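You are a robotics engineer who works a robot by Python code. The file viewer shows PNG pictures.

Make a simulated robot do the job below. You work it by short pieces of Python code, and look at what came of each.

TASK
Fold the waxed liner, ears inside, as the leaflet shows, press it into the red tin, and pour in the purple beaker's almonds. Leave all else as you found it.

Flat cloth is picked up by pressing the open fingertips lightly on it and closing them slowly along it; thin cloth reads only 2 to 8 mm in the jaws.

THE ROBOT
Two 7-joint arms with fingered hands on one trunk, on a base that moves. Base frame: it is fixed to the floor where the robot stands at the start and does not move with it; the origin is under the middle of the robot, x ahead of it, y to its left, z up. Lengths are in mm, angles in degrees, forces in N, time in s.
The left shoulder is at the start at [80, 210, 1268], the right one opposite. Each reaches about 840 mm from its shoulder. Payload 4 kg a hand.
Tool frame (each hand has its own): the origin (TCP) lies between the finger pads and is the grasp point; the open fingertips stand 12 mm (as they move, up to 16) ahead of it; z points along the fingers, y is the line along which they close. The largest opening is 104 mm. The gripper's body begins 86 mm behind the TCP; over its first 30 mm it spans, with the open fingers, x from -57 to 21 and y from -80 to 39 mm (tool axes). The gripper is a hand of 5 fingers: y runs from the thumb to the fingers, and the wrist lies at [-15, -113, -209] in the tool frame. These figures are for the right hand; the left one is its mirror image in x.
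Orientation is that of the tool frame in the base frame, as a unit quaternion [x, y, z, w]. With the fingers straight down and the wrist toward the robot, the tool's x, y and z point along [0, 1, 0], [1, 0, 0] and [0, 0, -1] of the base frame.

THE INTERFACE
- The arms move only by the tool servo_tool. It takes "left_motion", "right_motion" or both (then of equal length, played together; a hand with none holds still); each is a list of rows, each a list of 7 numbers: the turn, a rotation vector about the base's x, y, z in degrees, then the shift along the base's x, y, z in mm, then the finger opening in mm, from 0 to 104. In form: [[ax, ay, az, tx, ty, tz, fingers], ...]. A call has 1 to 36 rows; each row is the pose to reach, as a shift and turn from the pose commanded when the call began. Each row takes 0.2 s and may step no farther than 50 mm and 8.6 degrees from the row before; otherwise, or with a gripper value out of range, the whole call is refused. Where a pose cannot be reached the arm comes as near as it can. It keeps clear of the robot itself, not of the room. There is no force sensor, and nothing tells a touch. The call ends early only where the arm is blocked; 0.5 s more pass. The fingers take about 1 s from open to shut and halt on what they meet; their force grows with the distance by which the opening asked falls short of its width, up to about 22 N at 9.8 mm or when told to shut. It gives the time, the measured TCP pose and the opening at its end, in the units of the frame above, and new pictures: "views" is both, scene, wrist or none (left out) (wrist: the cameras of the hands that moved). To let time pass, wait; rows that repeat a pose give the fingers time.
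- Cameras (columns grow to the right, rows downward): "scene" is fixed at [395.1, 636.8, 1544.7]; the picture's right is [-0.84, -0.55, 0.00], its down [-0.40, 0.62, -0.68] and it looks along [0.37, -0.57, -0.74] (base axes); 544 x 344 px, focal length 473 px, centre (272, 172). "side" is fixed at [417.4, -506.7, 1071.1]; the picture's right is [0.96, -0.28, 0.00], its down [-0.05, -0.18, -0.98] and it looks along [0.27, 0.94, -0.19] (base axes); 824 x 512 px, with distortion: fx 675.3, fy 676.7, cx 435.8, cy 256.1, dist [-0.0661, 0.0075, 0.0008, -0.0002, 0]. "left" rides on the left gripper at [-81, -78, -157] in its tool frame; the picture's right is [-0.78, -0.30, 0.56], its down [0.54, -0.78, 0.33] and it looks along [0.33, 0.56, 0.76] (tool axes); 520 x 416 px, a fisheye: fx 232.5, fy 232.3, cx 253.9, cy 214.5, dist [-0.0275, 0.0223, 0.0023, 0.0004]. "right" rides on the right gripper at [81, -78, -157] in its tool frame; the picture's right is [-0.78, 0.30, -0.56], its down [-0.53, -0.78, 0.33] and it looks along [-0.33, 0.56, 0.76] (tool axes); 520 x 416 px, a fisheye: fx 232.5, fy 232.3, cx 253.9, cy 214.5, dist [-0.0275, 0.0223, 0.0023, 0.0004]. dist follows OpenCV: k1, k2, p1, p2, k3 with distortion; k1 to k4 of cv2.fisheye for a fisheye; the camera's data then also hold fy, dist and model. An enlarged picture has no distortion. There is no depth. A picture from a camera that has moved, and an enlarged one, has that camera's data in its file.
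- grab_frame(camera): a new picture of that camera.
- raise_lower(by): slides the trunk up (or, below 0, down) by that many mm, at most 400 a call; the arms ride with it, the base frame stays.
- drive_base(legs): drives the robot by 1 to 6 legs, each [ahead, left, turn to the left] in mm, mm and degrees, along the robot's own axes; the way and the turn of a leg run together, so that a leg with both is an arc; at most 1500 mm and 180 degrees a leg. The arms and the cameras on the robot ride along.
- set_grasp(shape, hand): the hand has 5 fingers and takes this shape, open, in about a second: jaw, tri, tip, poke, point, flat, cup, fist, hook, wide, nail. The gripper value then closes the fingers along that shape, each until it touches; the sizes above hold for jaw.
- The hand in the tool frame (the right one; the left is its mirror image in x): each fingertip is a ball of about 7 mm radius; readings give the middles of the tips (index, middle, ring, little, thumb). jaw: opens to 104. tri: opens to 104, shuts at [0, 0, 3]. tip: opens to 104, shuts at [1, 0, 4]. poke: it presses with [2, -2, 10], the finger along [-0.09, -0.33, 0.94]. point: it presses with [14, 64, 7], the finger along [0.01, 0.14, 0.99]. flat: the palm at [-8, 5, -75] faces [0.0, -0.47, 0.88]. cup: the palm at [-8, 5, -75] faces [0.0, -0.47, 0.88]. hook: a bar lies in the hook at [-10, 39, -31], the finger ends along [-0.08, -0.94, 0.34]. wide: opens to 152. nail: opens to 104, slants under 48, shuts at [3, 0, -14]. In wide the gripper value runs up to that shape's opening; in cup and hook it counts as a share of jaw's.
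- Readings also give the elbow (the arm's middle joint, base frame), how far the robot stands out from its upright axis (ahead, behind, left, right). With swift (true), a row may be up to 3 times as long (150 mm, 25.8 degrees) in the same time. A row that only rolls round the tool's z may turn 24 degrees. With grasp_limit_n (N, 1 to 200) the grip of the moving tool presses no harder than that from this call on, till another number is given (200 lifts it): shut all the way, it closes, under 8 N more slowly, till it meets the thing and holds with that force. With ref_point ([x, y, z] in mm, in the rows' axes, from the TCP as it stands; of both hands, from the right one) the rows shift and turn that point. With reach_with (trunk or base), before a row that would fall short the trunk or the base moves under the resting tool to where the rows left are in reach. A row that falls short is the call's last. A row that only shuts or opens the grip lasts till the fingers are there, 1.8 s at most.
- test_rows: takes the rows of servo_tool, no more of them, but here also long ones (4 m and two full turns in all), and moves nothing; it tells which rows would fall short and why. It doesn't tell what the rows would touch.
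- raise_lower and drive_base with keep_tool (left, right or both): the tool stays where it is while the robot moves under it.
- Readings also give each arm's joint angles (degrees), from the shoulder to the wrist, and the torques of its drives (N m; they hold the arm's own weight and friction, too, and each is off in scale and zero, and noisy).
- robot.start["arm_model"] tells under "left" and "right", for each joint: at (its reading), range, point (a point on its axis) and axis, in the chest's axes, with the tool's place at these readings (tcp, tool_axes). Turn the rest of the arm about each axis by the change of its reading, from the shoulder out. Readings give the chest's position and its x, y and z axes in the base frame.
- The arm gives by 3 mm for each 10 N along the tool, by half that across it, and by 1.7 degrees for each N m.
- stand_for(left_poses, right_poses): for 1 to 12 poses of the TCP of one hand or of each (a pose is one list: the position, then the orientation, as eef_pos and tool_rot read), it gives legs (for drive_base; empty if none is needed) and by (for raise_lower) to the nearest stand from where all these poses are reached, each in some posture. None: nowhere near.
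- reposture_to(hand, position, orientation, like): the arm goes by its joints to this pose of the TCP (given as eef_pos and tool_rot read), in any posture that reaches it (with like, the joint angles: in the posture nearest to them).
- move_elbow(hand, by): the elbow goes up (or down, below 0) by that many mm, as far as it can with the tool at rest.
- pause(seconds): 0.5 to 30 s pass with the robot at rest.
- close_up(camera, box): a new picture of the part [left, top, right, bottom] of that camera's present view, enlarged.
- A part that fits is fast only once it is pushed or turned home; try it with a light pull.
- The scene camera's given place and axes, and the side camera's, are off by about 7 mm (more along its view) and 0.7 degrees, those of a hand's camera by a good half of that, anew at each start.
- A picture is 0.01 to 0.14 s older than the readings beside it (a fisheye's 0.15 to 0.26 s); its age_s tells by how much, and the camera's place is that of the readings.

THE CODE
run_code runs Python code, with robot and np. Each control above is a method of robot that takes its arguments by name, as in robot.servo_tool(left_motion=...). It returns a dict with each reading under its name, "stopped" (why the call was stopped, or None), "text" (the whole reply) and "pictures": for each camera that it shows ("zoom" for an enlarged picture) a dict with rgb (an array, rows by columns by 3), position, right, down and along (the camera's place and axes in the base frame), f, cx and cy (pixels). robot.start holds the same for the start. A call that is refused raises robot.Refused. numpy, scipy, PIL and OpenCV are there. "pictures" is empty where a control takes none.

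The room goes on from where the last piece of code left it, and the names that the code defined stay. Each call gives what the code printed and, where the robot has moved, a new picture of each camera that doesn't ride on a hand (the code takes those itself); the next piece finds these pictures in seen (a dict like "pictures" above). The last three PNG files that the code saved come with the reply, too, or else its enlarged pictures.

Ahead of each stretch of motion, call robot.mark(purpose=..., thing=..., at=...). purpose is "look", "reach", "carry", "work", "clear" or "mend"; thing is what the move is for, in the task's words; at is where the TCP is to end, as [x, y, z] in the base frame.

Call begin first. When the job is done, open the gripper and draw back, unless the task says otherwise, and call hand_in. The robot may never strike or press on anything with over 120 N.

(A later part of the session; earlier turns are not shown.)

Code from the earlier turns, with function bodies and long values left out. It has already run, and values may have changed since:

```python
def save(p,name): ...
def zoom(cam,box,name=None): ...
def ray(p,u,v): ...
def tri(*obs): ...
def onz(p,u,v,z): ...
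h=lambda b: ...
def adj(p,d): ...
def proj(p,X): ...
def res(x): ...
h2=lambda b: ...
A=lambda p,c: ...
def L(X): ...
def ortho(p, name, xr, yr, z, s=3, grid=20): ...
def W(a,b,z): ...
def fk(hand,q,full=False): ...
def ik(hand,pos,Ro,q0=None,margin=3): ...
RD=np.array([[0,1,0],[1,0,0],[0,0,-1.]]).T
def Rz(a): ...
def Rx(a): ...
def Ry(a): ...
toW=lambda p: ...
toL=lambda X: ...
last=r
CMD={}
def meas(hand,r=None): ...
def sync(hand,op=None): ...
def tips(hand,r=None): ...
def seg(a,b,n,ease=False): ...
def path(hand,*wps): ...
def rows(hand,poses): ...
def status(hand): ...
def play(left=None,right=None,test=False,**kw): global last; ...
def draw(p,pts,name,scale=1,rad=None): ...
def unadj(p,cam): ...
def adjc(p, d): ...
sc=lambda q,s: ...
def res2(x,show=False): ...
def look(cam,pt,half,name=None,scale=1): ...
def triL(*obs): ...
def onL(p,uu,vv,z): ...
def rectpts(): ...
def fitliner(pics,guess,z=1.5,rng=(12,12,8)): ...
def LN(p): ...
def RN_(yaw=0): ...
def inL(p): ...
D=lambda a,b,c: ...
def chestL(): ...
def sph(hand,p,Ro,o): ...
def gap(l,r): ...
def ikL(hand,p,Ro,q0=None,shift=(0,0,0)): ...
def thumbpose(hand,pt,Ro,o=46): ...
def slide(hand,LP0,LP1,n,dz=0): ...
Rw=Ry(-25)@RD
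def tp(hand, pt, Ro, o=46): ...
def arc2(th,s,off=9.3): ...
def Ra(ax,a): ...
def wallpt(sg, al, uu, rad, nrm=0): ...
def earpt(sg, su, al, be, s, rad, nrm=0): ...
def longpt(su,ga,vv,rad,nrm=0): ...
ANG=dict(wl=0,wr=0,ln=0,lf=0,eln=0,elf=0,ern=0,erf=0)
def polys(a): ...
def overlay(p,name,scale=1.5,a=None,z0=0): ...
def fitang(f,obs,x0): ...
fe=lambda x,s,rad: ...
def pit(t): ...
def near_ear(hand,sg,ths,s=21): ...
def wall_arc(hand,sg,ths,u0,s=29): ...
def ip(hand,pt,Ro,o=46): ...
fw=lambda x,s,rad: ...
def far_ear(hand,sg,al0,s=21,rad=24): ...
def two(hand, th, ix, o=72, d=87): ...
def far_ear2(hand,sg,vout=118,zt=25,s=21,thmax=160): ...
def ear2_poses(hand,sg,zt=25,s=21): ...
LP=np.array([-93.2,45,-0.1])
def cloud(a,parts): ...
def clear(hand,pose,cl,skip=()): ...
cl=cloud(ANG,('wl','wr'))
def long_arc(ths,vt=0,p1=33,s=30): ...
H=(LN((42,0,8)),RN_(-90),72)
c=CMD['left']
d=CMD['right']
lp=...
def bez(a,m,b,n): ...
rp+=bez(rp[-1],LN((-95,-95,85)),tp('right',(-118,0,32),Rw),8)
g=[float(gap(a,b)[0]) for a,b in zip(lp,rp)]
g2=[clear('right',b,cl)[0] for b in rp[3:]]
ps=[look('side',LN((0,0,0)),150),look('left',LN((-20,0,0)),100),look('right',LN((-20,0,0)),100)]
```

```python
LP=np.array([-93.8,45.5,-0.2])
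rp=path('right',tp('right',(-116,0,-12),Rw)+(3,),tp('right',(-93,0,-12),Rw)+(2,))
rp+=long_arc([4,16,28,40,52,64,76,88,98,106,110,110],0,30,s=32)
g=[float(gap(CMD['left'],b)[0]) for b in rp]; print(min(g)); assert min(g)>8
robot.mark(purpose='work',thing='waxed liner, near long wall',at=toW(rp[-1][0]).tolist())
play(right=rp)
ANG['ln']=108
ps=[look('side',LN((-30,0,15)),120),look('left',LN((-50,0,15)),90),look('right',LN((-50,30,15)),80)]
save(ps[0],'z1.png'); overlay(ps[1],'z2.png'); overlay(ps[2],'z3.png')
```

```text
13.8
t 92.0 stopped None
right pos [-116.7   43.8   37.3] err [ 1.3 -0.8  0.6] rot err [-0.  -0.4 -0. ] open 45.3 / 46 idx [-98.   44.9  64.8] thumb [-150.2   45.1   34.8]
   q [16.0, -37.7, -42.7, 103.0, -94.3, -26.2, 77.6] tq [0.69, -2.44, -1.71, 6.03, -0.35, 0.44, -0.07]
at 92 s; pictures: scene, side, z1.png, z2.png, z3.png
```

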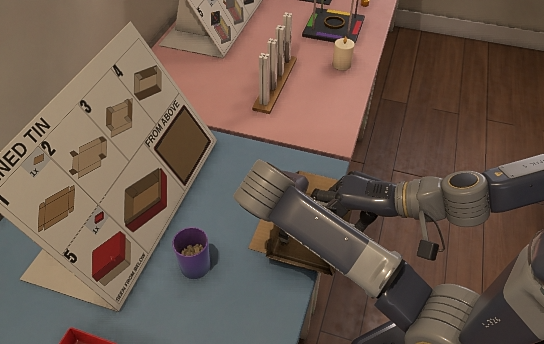

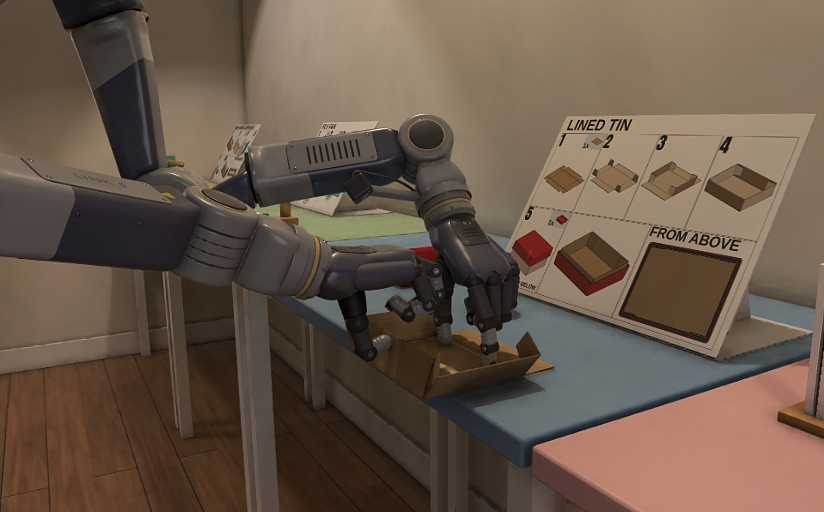

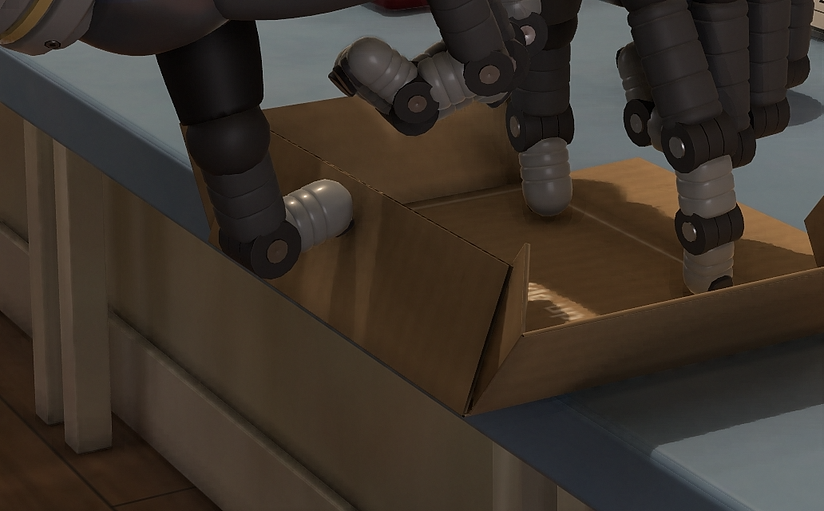

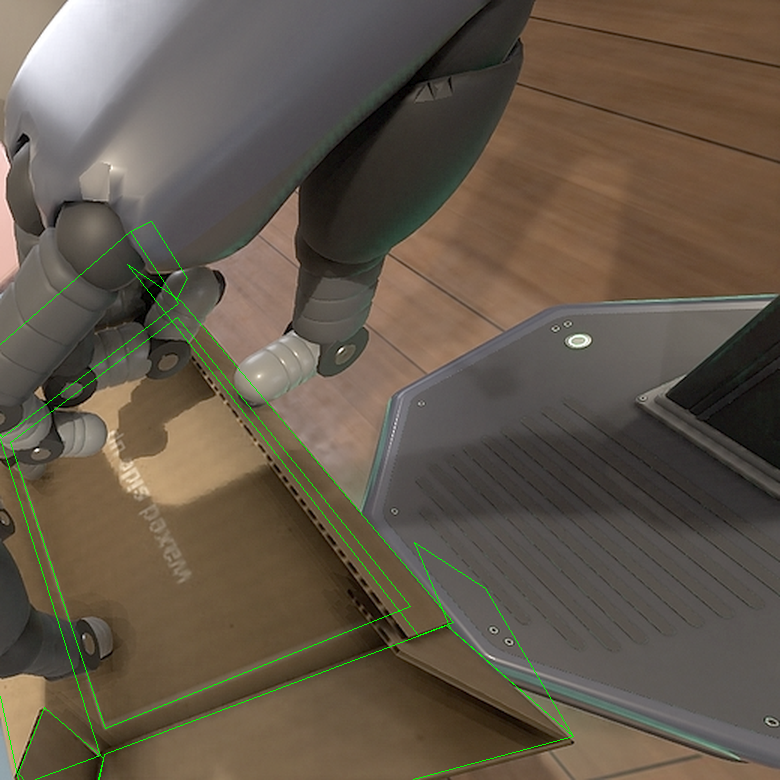

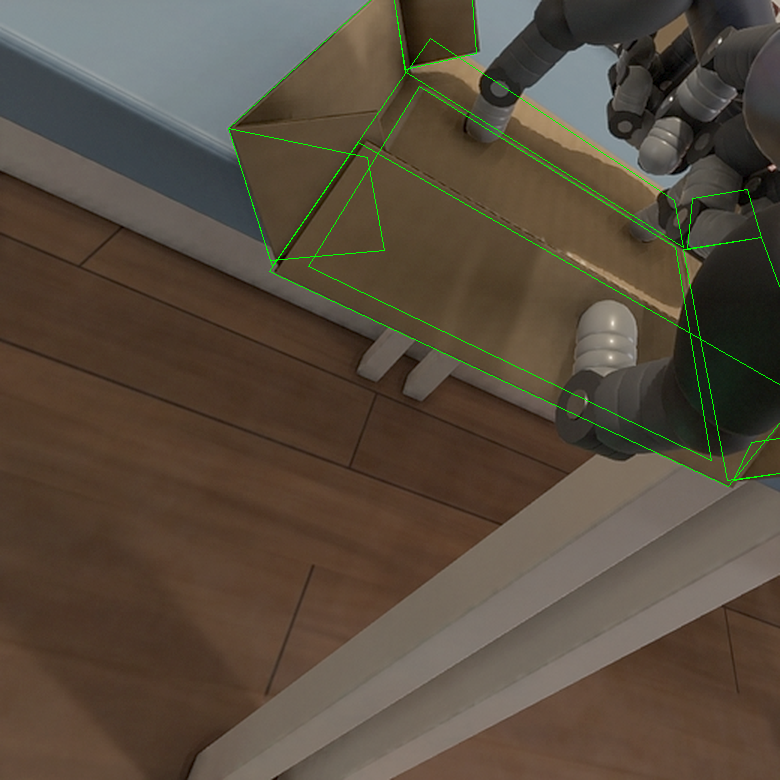

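```python
PO={'right':np.array([2,0,-14.5]),'left':np.array([-2,0,-14.5])}
def pp(hand,pt,Ro,o):
    Ro=Rz(LP[2])@Ro; return (LN(pt)-Ro@PO[hand],Ro,o)
Rp=Ry(-27)@RD
G=pp('right',longpt(-1,63,0,32),Rp,46)
rp=long_arc([95,78],0,30,s=32); rp+=seg(rp[-1],G,3); rp+=[(G[0],G[1],0)]*3
robot.mark(purpose='reach',thing='waxed liner, pinch the folded long wall',at=toW(G[0]).tolist())
play(right=rp,grasp_limit_n=15)
print(last['right_fingertips'])
ANG['ln']=63
ps=[look('side',LN((-50,0,15)),100),look('left',LN((-60,0,15)),80),look('right',LN((-60,10,15)),70)]
overlay(ps[0],'z1.png',1.2); overlay(ps[1],'z2.png'); save(ps[2],'z3.png')
```

```text
t 96.5 stopped None
right pos [-159.    42.7   17.4] err [ 2.5 -1.   1. ] rot err [ 0.1 -0.5  0.1] open 0.0 / 0 idx [-163.4   46.2   31.5] thumb [-175.    44.7   27.2]
   q [9.1, -41.6, -39.2, 102.7, -99.3, -29.2, 85.2] tq [-0.57, -3.86, -1.68, 5.34, -0.36, 0.0, -0.04]
[[3.5, 2.6, -14.5], [-8.5, -3.7, -55.0], [-25.2, -7.2, -63.0], [-36.3, -7.2, -67.9], [2.0, -9.7, -16.1]]
at 96 s; pictures: scene, side, z1.png, z2.png, z3.png
```

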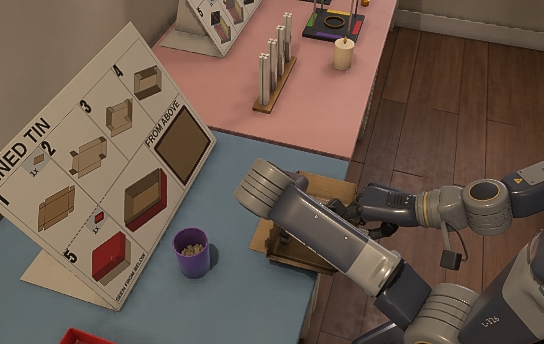

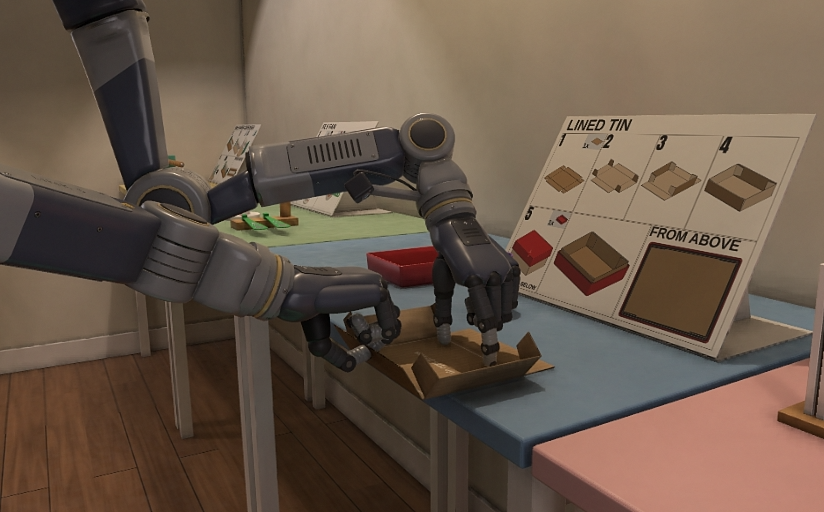

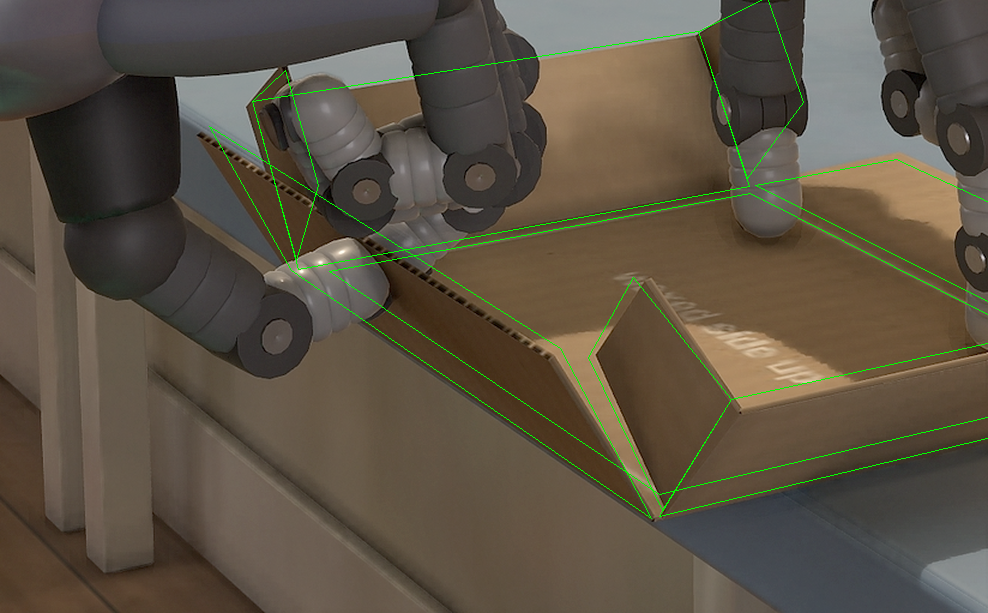

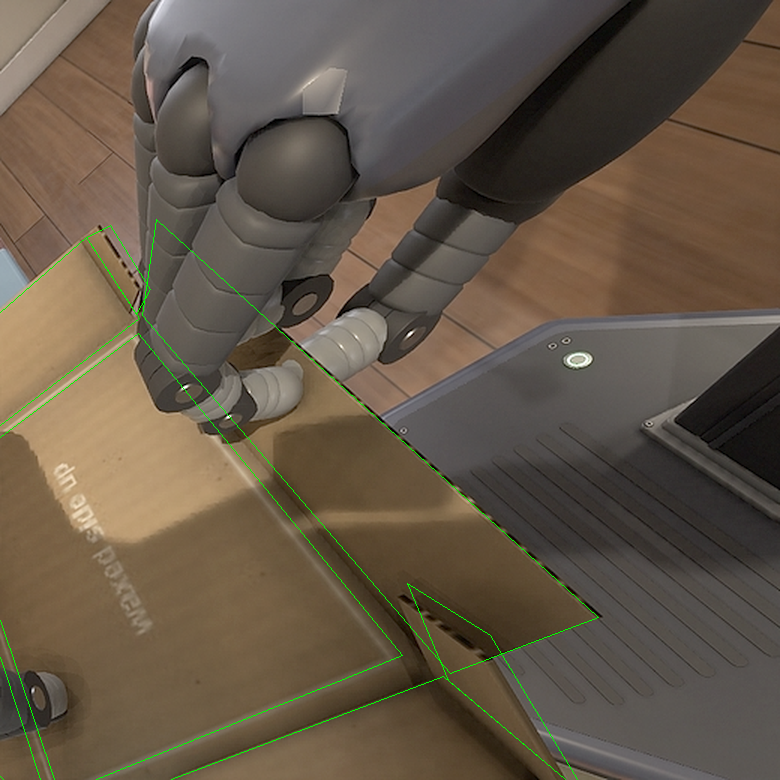

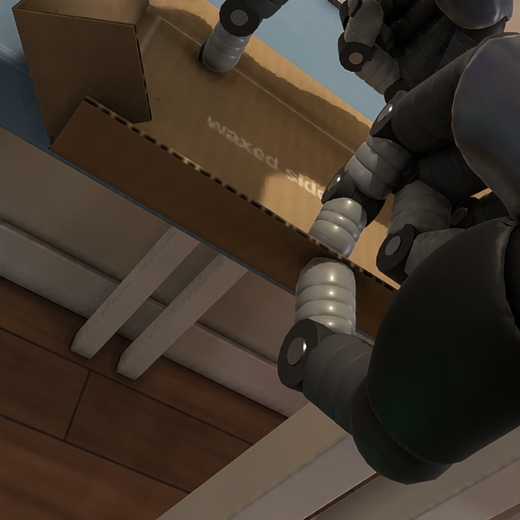

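```python
LP0=LP.copy(); LP1=np.array([-80,45,90.])
c=CMD['left']; d=CMD['right']
rp=[d]*4+slide('right',LP0,LP1,16,dz=9)
lp=path('left',(c[0]+[0,0,18],c[1],72,2),(c[0]+[0,10,72],c[1],72,2))
hov=thumbpose('left',(-188,136,50),Rw)
lp+=bez(lp[-1],(-60,260,150),hov,16)
g=[float(gap(a,b)[0]) for a,b in zip(lp,rp)]; print(g); assert min(g)>8
t=play(left=lp,right=rp,test=True); print(ikL('right',rp[-1][0],rp[-1][1],[0,10,0,80,35,-90,-85]))
```

```text
[61.4, 63.5, 69.8, 70.1, 66.3, 65.8, 71.6, 82.3, 94.6, 108.1, 120.7, 130.8, 137.7, 139.8, 139.6, 136.3, 130.8, 124.6, 118.9, 114.5]
right hand would fall short: row 20 (row 20: joint 1 at its end (1 is at the shoulder); short by 7.0 mm and 5.0 degrees; another posture of the arm reaches the last pose; with reach_with the robot looks for a place from which the rows are in reach)
left fingertips at the last pose, as now bent (base frame): [[561.0, 242.0, 884.0], [495.0, 234.0, 910.0], [485.0, 248.0, 917.0], [478.0, 258.0, 922.0], [484.0, 219.0, 847.0]]
right fingertips at the last pose, as now bent (base frame): [[635.0, 93.0, 858.0], [654.0, 72.0, 891.0], [671.0, 70.0, 897.0], [683.0, 71.0, 901.0], [640.0, 81.0, 854.0]]
(array([   6.3,   12.7,    8.2,   75. ,   60.9, -102.4,  -98.9]), np.float64(0.0), np.float64(0.0), array([-353. , -140.2,  152.5]))
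at 96 s; pictures: scene, side
```

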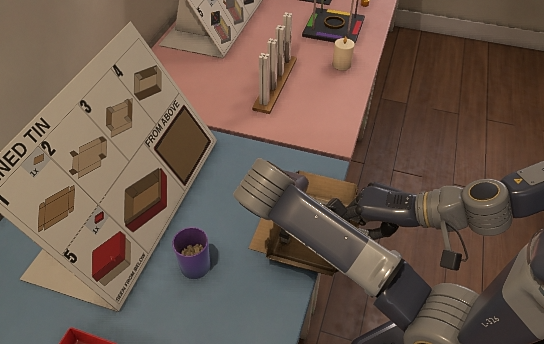

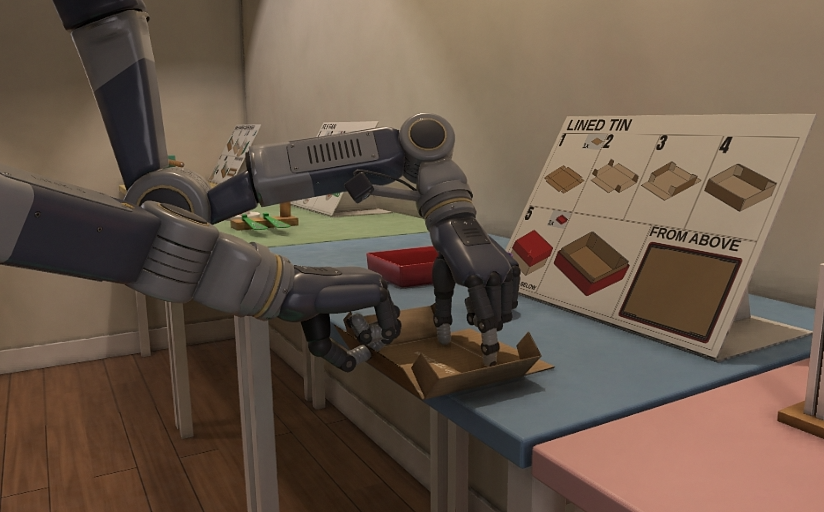

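```python
def turn_poses(n,dip,dz,endp=0):
    p,Ro,o=CMD['right']; pl=Rz(-LP0[2])@(p-np.r_[LP0[:2],0]); Rl=Rz(-LP0[2])@Ro; hinge=np.array([-59.7,0,.75]); out=[]
    for i in range(1,n+1):
        s_=i/n; t=0.5*s_+0.5*(3*s_*s_-2*s_**3); q=LP0+(LP1-LP0)*t
        a=np.interp(s_,[0,.2,.65,1],[0,dip,dip,endp]); Rh=Ry(a)
        out.append((np.r_[q[:2],dz*min(1,i/3)]+Rz(q[2])@(hinge+Rh@(pl-hinge)),Rz(q[2])@Rh@Rl,o))
    return out
for dip in(15,22):
    rp=[d]*4+turn_poses(20,dip,9)
    lp=path('left',(c[0]+[0,0,18],c[1],72,2),(c[0]+[0,10,72],c[1],72,2)); lp+=bez(lp[-1],(-60,260,150),hov,20)
    g=[float(gap(a,b)[0]) for a,b in zip(lp,rp)]; print(min(g))
    t=play(left=lp,right=rp,test=True)
    q=last['right_joint angles']
    for b in rp[4::3]: q=ikL('right',b[0],b[1],q)[0]; print(q)
```

```text
51.2
every row is in reach
left fingertips at the last pose, as now bent (base frame): [[561.0, 242.0, 884.0], [495.0, 234.0, 910.0], [485.0, 248.0, 917.0], [478.0, 258.0, 922.0], [484.0, 219.0, 847.0]]
right fingertips at the last pose, as now bent (base frame): [[635.0, 93.0, 858.0], [654.0, 72.0, 891.0], [671.0, 70.0, 897.0], [683.0, 71.0, 901.0], [640.0, 81.0, 854.0]]
[  9.2 -41.2 -38.3 106.5 -80.9 -27.3  66.1]
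[-11.  -29.3 -23.3 115.6 -31.  -42.5  26.6]
[-27.3 -28.   -0.3 116.8   1.7 -39.9  -2.4]
[-34.4 -23.2  19.  113.3  35.6 -49.7 -38.9]
[-32.6 -11.4  30.5 105.4  48.9 -71.3 -64.4]
[-25.8   1.1  36.6  92.8  54.7 -90.4 -85.7]
[ -17.8   12.2   37.1   79.2   53.2 -104.2  -98.9]
42.1
every row is in reach
left fingertips at the last pose, as now bent (base frame): [[561.0, 242.0, 884.0], [495.0, 234.0, 910.0], [485.0, 248.0, 917.0], [478.0, 258.0, 922.0], [484.0, 219.0, 847.0]]
right fingertips at the last pose, as now bent (base frame): [[635.0, 93.0, 858.0], [654.0, 72.0, 891.0], [671.0, 70.0, 897.0], [683.0, 71.0, 901.0], [640.0, 81.0, 854.0]]
[  7.  -39.2 -38.5 107.5 -74.1 -30.9  61.1]
[ -3.3 -24.4 -28.7 116.1 -23.6 -53.9  18.2]
[ -8.3 -22.6 -13.7 116.9   1.9 -53.5 -10.6]
[ -7.8 -16.3  -2.6 113.6  24.9 -63.6 -39.9]
[ -5.1  -6.4   2.8 106.4  36.5 -78.5 -60.4]
[  0.2   1.4   7.6  94.6  50.9 -89.8 -82. ]
[   3.9   10.2    9.6   79.9   58.6 -100.1  -95.6]
at 96 s; pictures: scene, side
```

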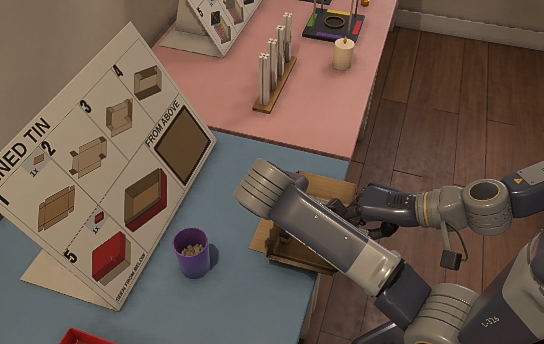

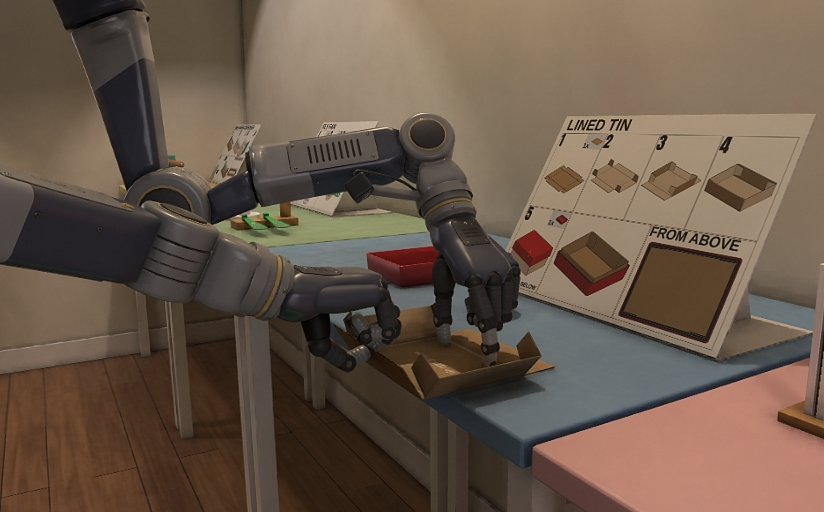

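```python
rp=[d]*4+turn_poses(20,18,5)
robot.mark(purpose='carry',thing='waxed liner, quarter turn for the last wall',at=toW(rp[-1][0]).tolist())
play(left=lp,right=rp)
LP=LP1.copy()
ps=[look('side',LN((0,0,0)),150),look('scene',LN((0,0,0)),170),look('right',LN((0,0,0)),110),look('left',LN((0,0,0)),110)]
for p in ps: fitliner([p],LP,z=3,rng=(9,9,8))
overlay(ps[0],'z1.png',1.2); overlay(ps[1],'z2.png'); overlay(ps[2],'z3.png')
```

```text
t 103.5 stopped None
left pos [-157.9  136.2   49.8] err [-2.7 -0.6  0.3] rot err [-0.2  0.1 -0.1] open 46.7 / 46.0 idx [-137.   135.4   75.3] thumb [-192.6  135.9   50.2]
   q [16.2, -50.5, -34.3, 114.7, -82.0, -18.4, 61.7] tq [0.02, -3.58, -2.79, 5.64, -0.27, 0.68, 0.0]
right pos [-77.9 -24.4  21.8] err [ 0.1 -1.8  0.4] rot err [ 0.1  0.1 -0.2] open 0.0 / 0 idx [-81.6 -29.4  35.4] thumb [-80.9 -40.6  32.1]
   q [-12.0, 13.8, 32.2, 75.0, 54.5, -106.1, -101.7] tq [-0.6, 7.06, 0.17, 5.12, 1.2, -0.25, 0.02]
liner [-78.7  36.5  89.9] score 0.18
liner [-78.5  38.9  89.2] score 0.56
liner [-77.5  39.4  89.3] score 0.16
liner [-80.1  39.4  89.6] score 0.48
at 104 s; pictures: scene, side, z1.png, z2.png, z3.png
```

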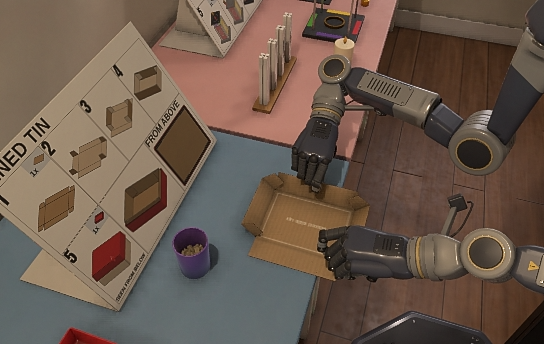

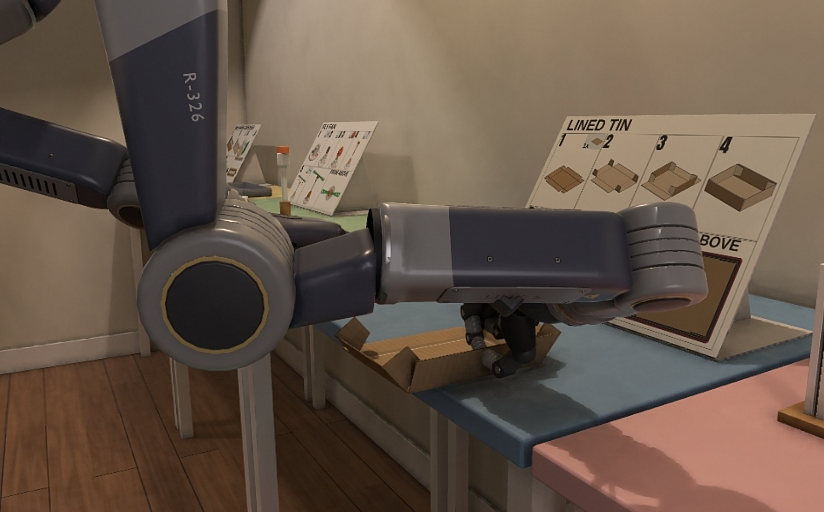

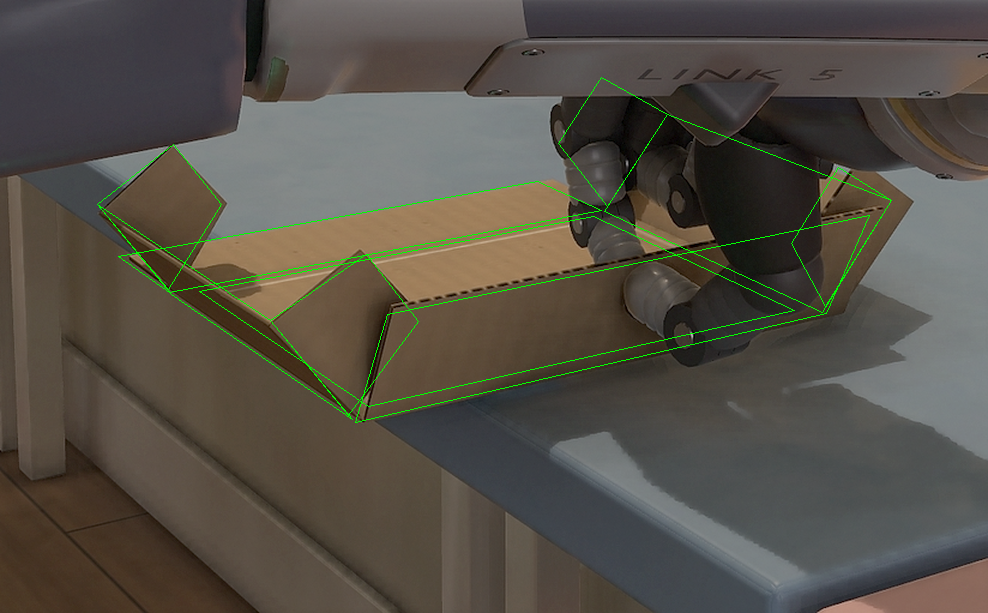

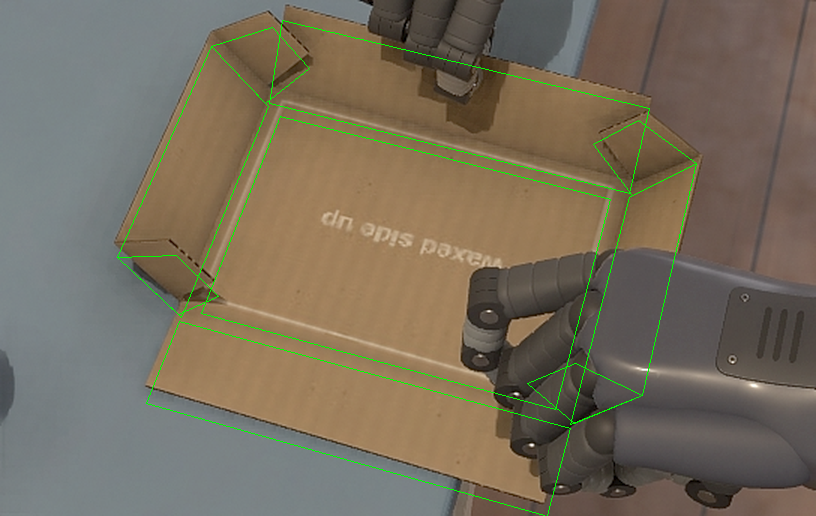

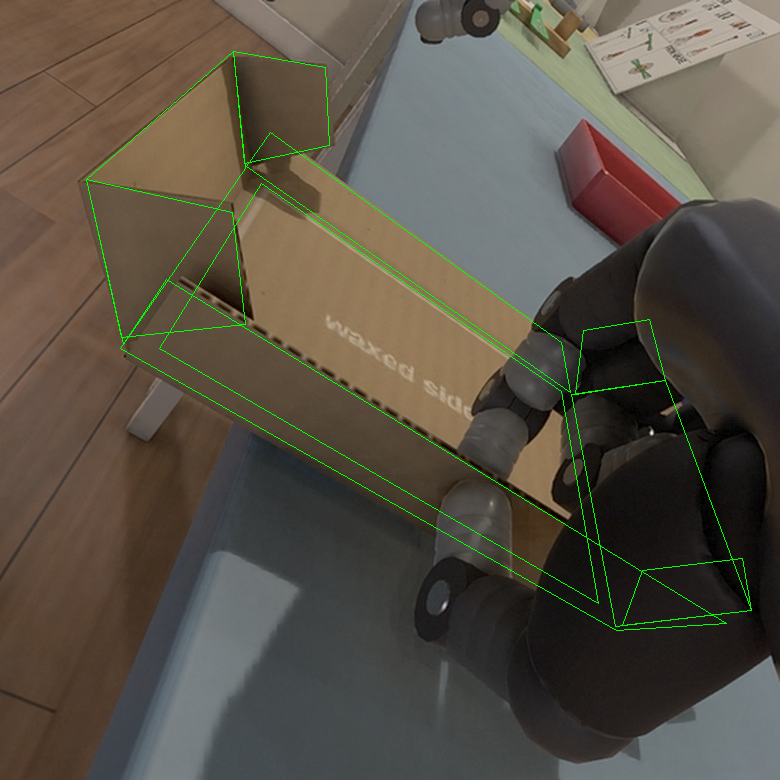

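```python
LP=np.array([-79,40,89.5]); ANG['ln']=56; ANG['wl']=52
cl=cloud(ANG,('wl','wr','ln'))
def last_arc(ths,yaw1,adv,s=30,v0=68):
    return [tp('left',(59.7+arc2(t,s)[0],v0-np.interp(t,[35,85],[0,adv]),arc2(t,s)[1]),Rz(-90+np.interp(t,[20,85],[0,yaw1]))@Rw) for t in ths]
ths=[0,20,40,60,80,95,108]
for H in[(np.array([-79+du,40+dv,13.]),Rz(hy)@RD,72) for du,dv,hy in((38,-2,90),(38,-2,100),(30,0,90),(45,0,90))]:
    print('hold',H[0],clear('right',H,cl))
    for yaw1,adv in((0,0),(0,15),(0,28),(-20,10),(-20,20),(15,28)):
        A_=last_arc(ths,yaw1,adv); print('  ',yaw1,adv,[float(gap(a,H)[0]) for a in A_],[clear('left',a,cl)[0] for a in A_])
```

```text
hold [-41.  38.  13.] (7.9, 0)
   0 0 [30.1, 30.9, 27.8, 22.9, 16.4, 12.8, 11.1] [16.9, 21.7, 18.7, 14.2, 5.3, -2.7, -8.1]
   0 15 [30.1, 30.9, 26.7, 17.8, 6.0, -0.6, -3.6] [16.9, 21.7, 18.5, 12.4, 4.3, -3.9, -10.3]
   0 28 [30.1, 30.9, 25.7, 14.2, 0.1, -8.5, -14.9] [16.9, 21.7, 18.4, 11.2, 3.3, -4.7, -9.4]
   -20 10 [30.1, 30.9, 23.7, 13.0, 6.6, 8.3, 11.9] [16.9, 21.7, 21.0, 14.0, 5.3, -0.3, -2.9]
   -20 20 [30.1, 30.9, 22.9, 8.9, -2.1, -0.3, 4.6] [16.9, 21.7, 21.1, 14.3, 9.4, 2.9, -4.2]
   15 28 [30.1, 30.9, 29.2, 22.2, 15.7, 8.7, 1.7] [16.9, 21.7, 15.9, 6.1, -2.4, -8.9, -4.2]
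hold [-41.  38.  13.] (8.5, 0)
   0 0 [24.2, 25.3, 22.9, 18.4, 10.4, 5.3, 2.4] [16.9, 21.7, 18.7, 14.2, 5.3, -2.7, -8.1]
   0 15 [24.2, 25.3, 22.0, 14.3, 3.0, -5.1, -10.9] [16.9, 21.7, 18.5, 12.4, 4.3, -3.9, -10.3]
   0 28 [24.2, 25.3, 21.3, 11.1, 1.9, -5.1, -10.9] [16.9, 21.7, 18.4, 11.2, 3.3, -4.7, -9.4]
   -20 10 [24.2, 25.3, 17.9, 6.8, -2.6, -1.1, 3.2] [16.9, 21.7, 21.0, 14.0, 5.3, -0.3, -2.9]
   -20 20 [24.2, 25.3, 17.2, 3.6, -10.8, -8.4, -2.2] [16.9, 21.7, 21.1, 14.3, 9.4, 2.9, -4.2]
   15 28 [24.2, 25.3, 25.3, 20.2, 16.3, 11.0, 4.0] [16.9, 21.7, 15.9, 6.1, -2.4, -8.9, -4.2]
hold [-49.  40.  13.] (9.5, 0)
   0 0 [22.5, 23.5, 20.7, 16.1, 8.8, 4.7, 3.0] [16.9, 21.7, 18.7, 14.2, 5.3, -2.7, -8.1]
   0 15 [22.5, 23.5, 19.7, 11.9, -0.2, -7.8, -11.8] [16.9, 21.7, 18.5, 12.4, 4.3, -3.9, -10.3]
   0 28 [22.5, 23.5, 18.8, 8.1, -2.4, -9.4, -14.2] [16.9, 21.7, 18.4, 11.2, 3.3, -4.7, -9.4]
   -20 10 [22.5, 23.5, 16.1, 5.7, -0.8, 2.5, 6.1] [16.9, 21.7, 21.0, 14.0, 5.3, -0.3, -2.9]
   -20 20 [22.5, 23.5, 15.3, 2.0, -8.8, -4.1, -2.8] [16.9, 21.7, 21.1, 14.3, 9.4, 2.9, -4.2]
   15 28 [22.5, 23.5, 22.6, 16.8, 12.6, 6.6, -0.4] [16.9, 21.7, 15.9, 6.1, -2.4, -8.9, -4.2]
hold [-34.  40.  13.] (9.6, 0)
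   0 0 [34.9, 35.0, 32.1, 27.0, 21.6, 18.9, 17.9] [16.9, 21.7, 18.7, 14.2, 5.3, -2.7, -8.1]
   0 15 [34.9, 35.0, 30.9, 21.2, 9.9, 4.6, 3.0] [16.9, 21.7, 18.5, 12.4, 4.3, -3.9, -10.3]
   0 28 [34.9, 35.0, 29.8, 16.7, 1.5, -6.6, -9.9] [16.9, 21.7, 18.4, 11.2, 3.3, -4.7, -9.4]
   -20 10 [34.9, 35.0, 28.6, 18.4, 13.7, 15.5, 18.8] [16.9, 21.7, 21.0, 14.0, 5.3, -0.3, -2.9]
   -20 20 [34.9, 35.0, 27.7, 13.9, 4.9, 6.6, 10.8] [16.9, 21.7, 21.1, 14.3, 9.4, 2.9, -4.2]
   15 28 [34.9, 35.0, 32.8, 24.7, 15.9, 8.7, 2.4] [16.9, 21.7, 15.9, 6.1, -2.4, -8.9, -4.2]
at 104 s; pictures: none, as the robot has not moved
```

```python
d=CMD['right']
a=(d[0]+[0,0,-4.5],d[1],0)
rp=[a,(a[0],a[1],24)]
rp+=seg(rp[-1],(a[0]+[0,-6,24],a[1],24),2)
rp+=bez(rp[-1],(-60,-10,85),(np.array([-34,40,55.]),Rz(90)@RD,72),6)
rp+=seg(rp[-1],(np.array([-34,40,14.]),Rz(90)@RD,72),3); rp+=seg(rp[-1],(np.array([-34,40,8.]),Rz(90)@RD,72),2)
g=[float(gap(CMD['left'],b)[0]) for b in rp]; g2=[clear('right',b,cl)[0] for b in rp[3:]]; print(g,g2); assert min(g)>8
robot.mark(purpose='reach',thing='waxed liner, hold the base',at=toW(rp[-1][0]).tolist())
play(right=rp)
ps=[look('side',LN((0,0,0)),150),look('scene',LN((0,0,0)),170),look('right',LN((0,20,0)),100),look('left',LN((0,0,0)),110)]
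F=[fitliner([p],LP,rng=(6,6,5)) for p in ps]
overlay(ps[0],'z1.png',1.2); overlay(ps[1],'z2.png'); overlay(ps[2],'z3.png')
```

```text
[116.3, 116.3, 116.8, 118.5, 112.5, 103.9, 93.2, 82.2, 75.7, 72.0, 69.1, 68.3, 69.6, 70.1, 70.8] [11.6, 13.7, 21.6, 28.7, 22.0, 28.1, 26.8, 19.9, 17.5, 10.1, 8.7, 7.7]
t 107.7 stopped None
right pos [-34.6  40.4  14. ] err [-0.6  0.4  6. ] rot err [ 0.2 -0.  -0.1] open 71.7 / 72.0 idx [-34.4  82.3  10.1] thumb [-34.   -3.5  11. ]
   q [-22.8, 21.8, 17.7, 76.7, 30.6, -93.0, -81.8] tq [-0.08, 5.78, -0.37, 3.43, -0.03, 0.09, -0.09]
liner [-79.   45.3  90.2] score 0.21
liner [-79.5  44.4  90. ] score 0.39
liner [-78.3  44.9  90. ] score 0.48
liner [-79.   46.1  89.9] score 0.53
at 108 s; pictures: scene, side, z1.png, z2.png, z3.png
```

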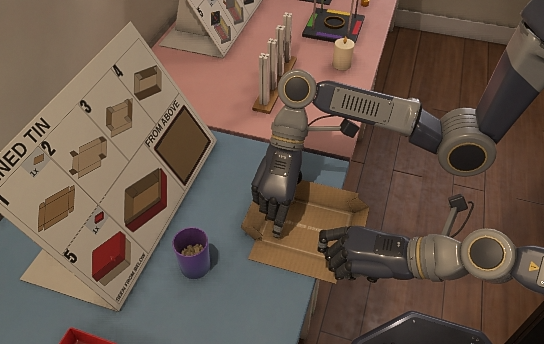

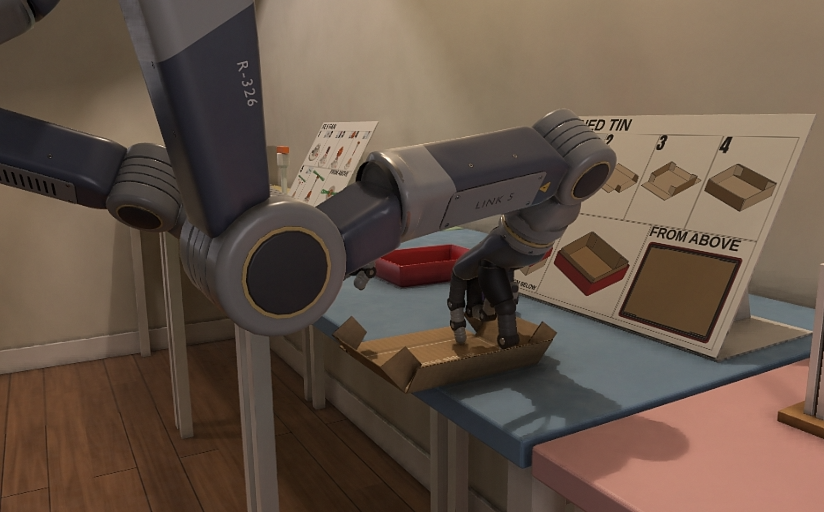

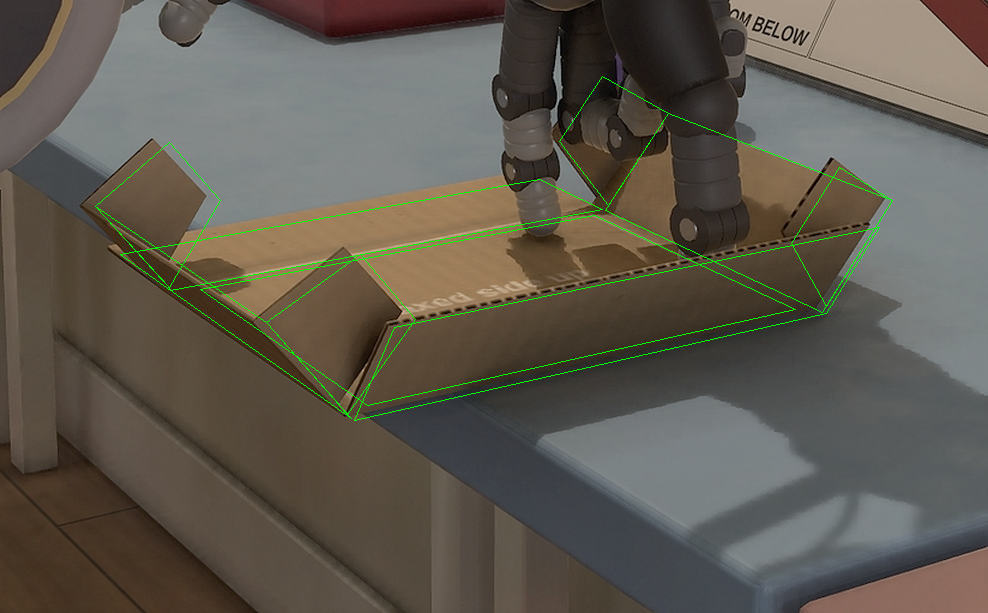

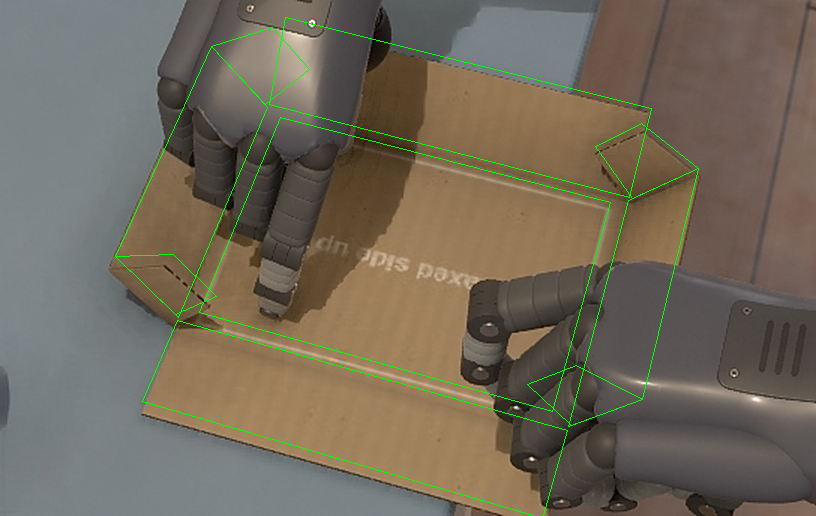

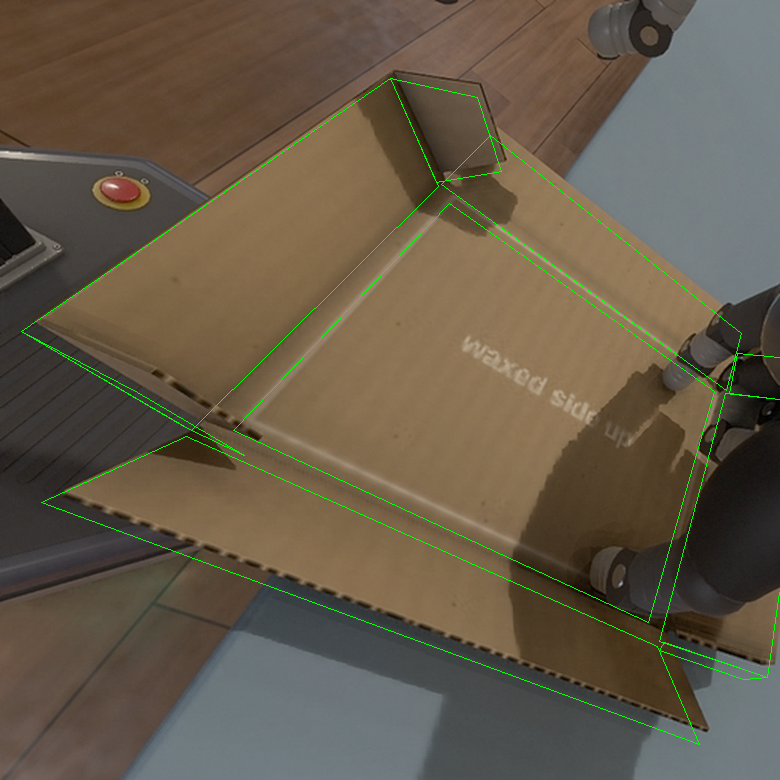

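```python
LP=np.array([-79,45.2,90.0]); cl=cloud(ANG,('wl','wr','ln'))
R0_=Rz(-90)@Rw
lp=path('left',tp('left',(91,98,-12),R0_)+(4,),tp('left',(90,68,-12),R0_)+(3,))
lp+=last_arc([4,16,28,40,52,64,76,88,97,104,104],-20,12)
H=CMD['right']; H=(H[0]+[0,0,5],H[1],H[2])
g=[float(gap(a,H)[0]) for a in lp]; g2=[clear('left',a,cl)[0] for a in lp]; print(g,g2); assert min(g)>8
robot.mark(purpose='work',thing='waxed liner, last long wall',at=toW(lp[-1][0]).tolist())
play(left=lp)
ANG['lf']=102
ps=[look('side',LN((20,0,15)),130),look('right',LN((40,20,15)),90),look('scene',LN((30,0,15)),140)]
save(ps[0],'z1.png'); overlay(ps[1],'z2.png'); overlay(ps[2],'z3.png')
```

```text
[65.9, 64.8, 65.7, 65.6, 56.4, 47.4, 38.7, 38.4, 38.9, 36.1, 31.6, 24.6, 17.8, 13.0, 11.6, 12.6, 13.8, 13.8] [24.7, 25.6, 27.3, 29.6, 24.2, 19.4, 15.6, 18.4, 21.9, 22.3, 21.0, 17.1, 12.2, 7.2, 3.0, 0.3, -1.3, -1.3]
t 111.8 stopped None
left pos [-103.1   96.9   31.2] err [ 0.8  0.7 -0.4] rot err [ 0.1 -0.1 -0.2] open 45.4 / 46 idx [-83.8  88.9  56.8] thumb [-134.3  108.5   32.3]
   q [-15.9, -26.5, -15.8, 108.7, -33.3, -23.7, 29.7] tq [-1.08, 0.89, -2.15, 6.19, 0.2, 1.3, 0.1]
at 112 s; pictures: scene, side, z1.png, z2.png, z3.png
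```

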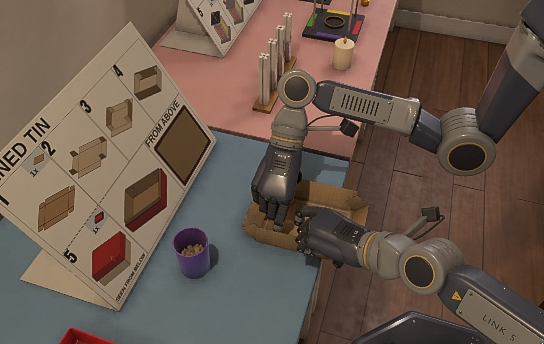

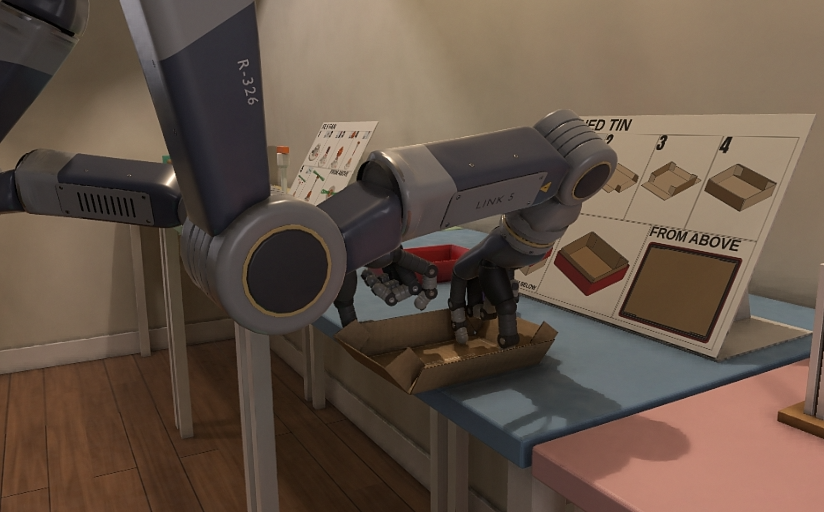

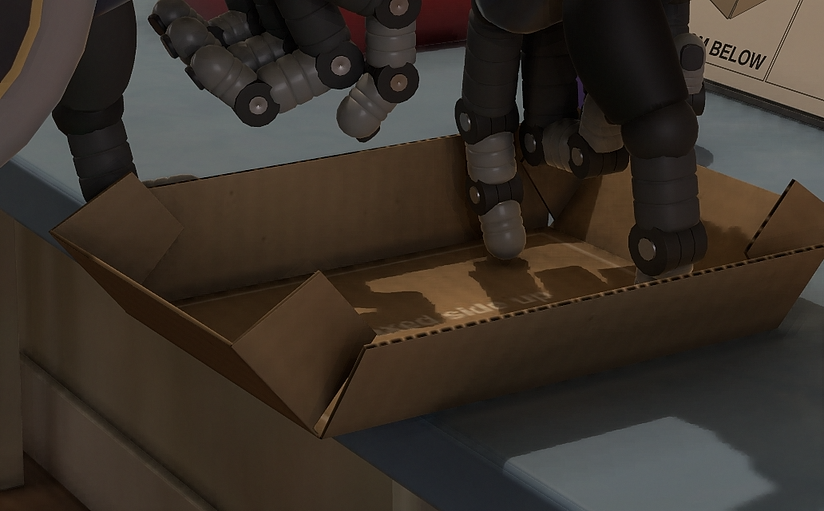

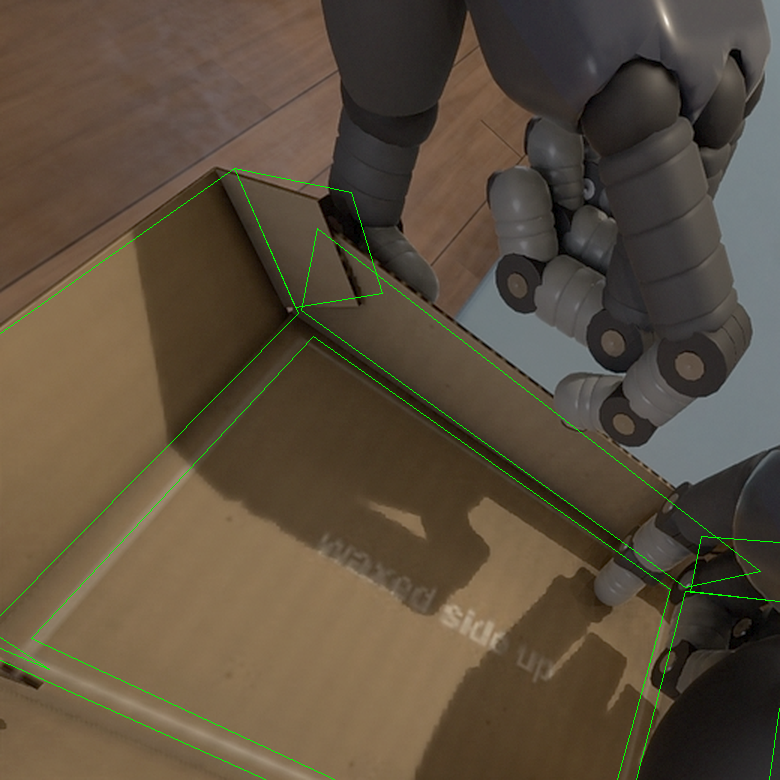

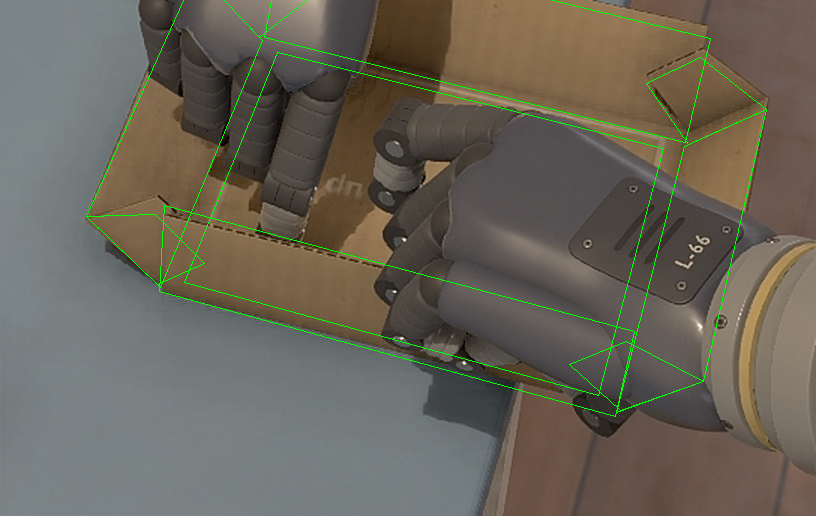

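```python
ANG['lf']=52; cl=cloud(ANG,('wl','wr','ln','lf'))
Rq=Rz(-90)@Ry(-35)@RD
G=pp('left',wallpt(1,55,0,32),Rq,46)
Gup=(G[0]+G[1]@np.array([0,0,-22.]),G[1],46)
lp=last_arc([88,70],-20,12)
lp+=seg(lp[-1],tp('left',(108,70,40),Rz(-100)@Rw),2)
lp+=bez(lp[-1],LN((60,120,75)),Gup,7)
lp+=seg(Gup,G,3)
g=[float(gap(a,H)[0]) for a in lp]; g2=[clear('left',a,cl)[0] for a in lp]; print(g,g2); assert min(g)>8 and min(g2[3:])>2
t=play(left=lp,test=True)
```

```text
[11.6, 15.1, 25.9, 41.3, 49.5, 63.5, 78.9, 86.7, 88.5, 79.7, 74.1, 74.9, 76.1, 77.8] [-9.6, -7.3, 0.9, 16.6, 11.8, 21.7, 19.8, 25.0, 26.6, 24.4, 22.0, 18.2, 11.6, 5.7]
every row is in reach
left fingertips at the last pose, as now bent (base frame): [[547.0, 144.0, 863.0], [499.0, 142.0, 871.0], [488.0, 156.0, 875.0], [480.0, 166.0, 881.0], [498.0, 132.0, 829.0]]
at 112 s; pictures: scene, side
```

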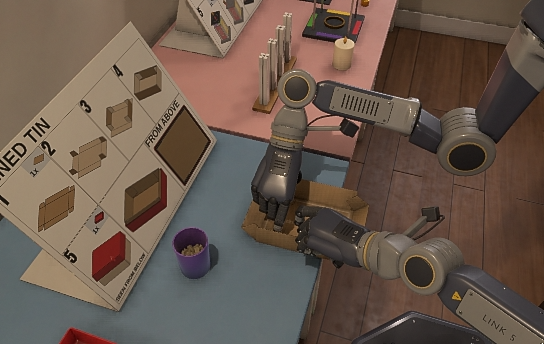

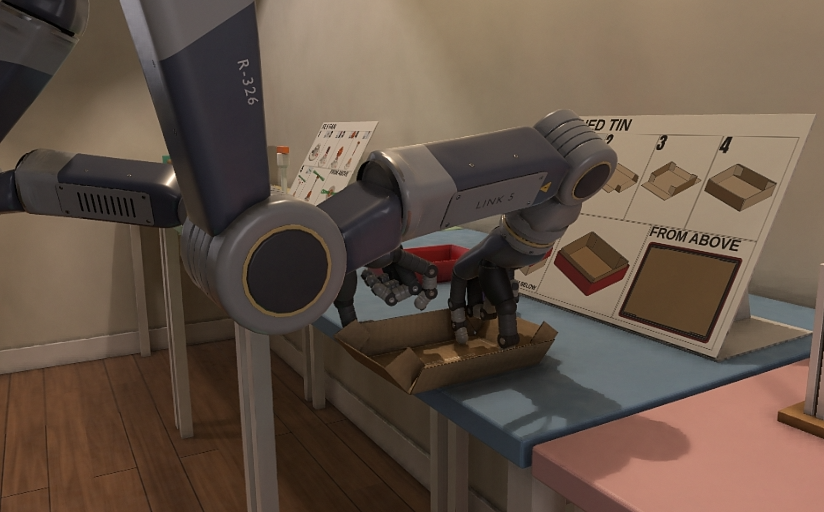

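```python
lp+=[(G[0],G[1],0)]*2
robot.mark(purpose='reach',thing='waxed liner, pinch the near short wall',at=toW(G[0]).tolist())
play(left=lp)
print(last['left_fingertips'])
ANG['wl']=55
ps=[look('side',LN((0,10,15)),150),look('right',LN((0,60,15)),90),look('scene',LN((0,10,15)),160)]
overlay(ps[0],'z1.png',1.2); overlay(ps[1],'z2.png'); overlay(ps[2],'z3.png')
```

```text
t 118.2 stopped None
left pos [-168.1   47.4   14.7] err [ 1.   0.2 -0.4] rot err [ 0.2 -0.2 -0.1] open 0.0 / 0 idx [-174.    42.4   28.3] thumb [-184.5   44.5   21.7]
   q [-1.9, -28.0, -51.9, 90.1, -102.4, -55.1, 98.2] tq [-0.85, -3.26, -2.9, 4.13, -0.38, 0.04, 0.03]
[[-5.0, 3.0, -14.6], [9.1, -4.2, -51.7], [24.9, -6.8, -59.3], [36.0, -8.3, -65.0], [-2.9, -9.4, -15.2]]
at 118 s; pictures: scene, side, z1.png, z2.png, z3.png
```

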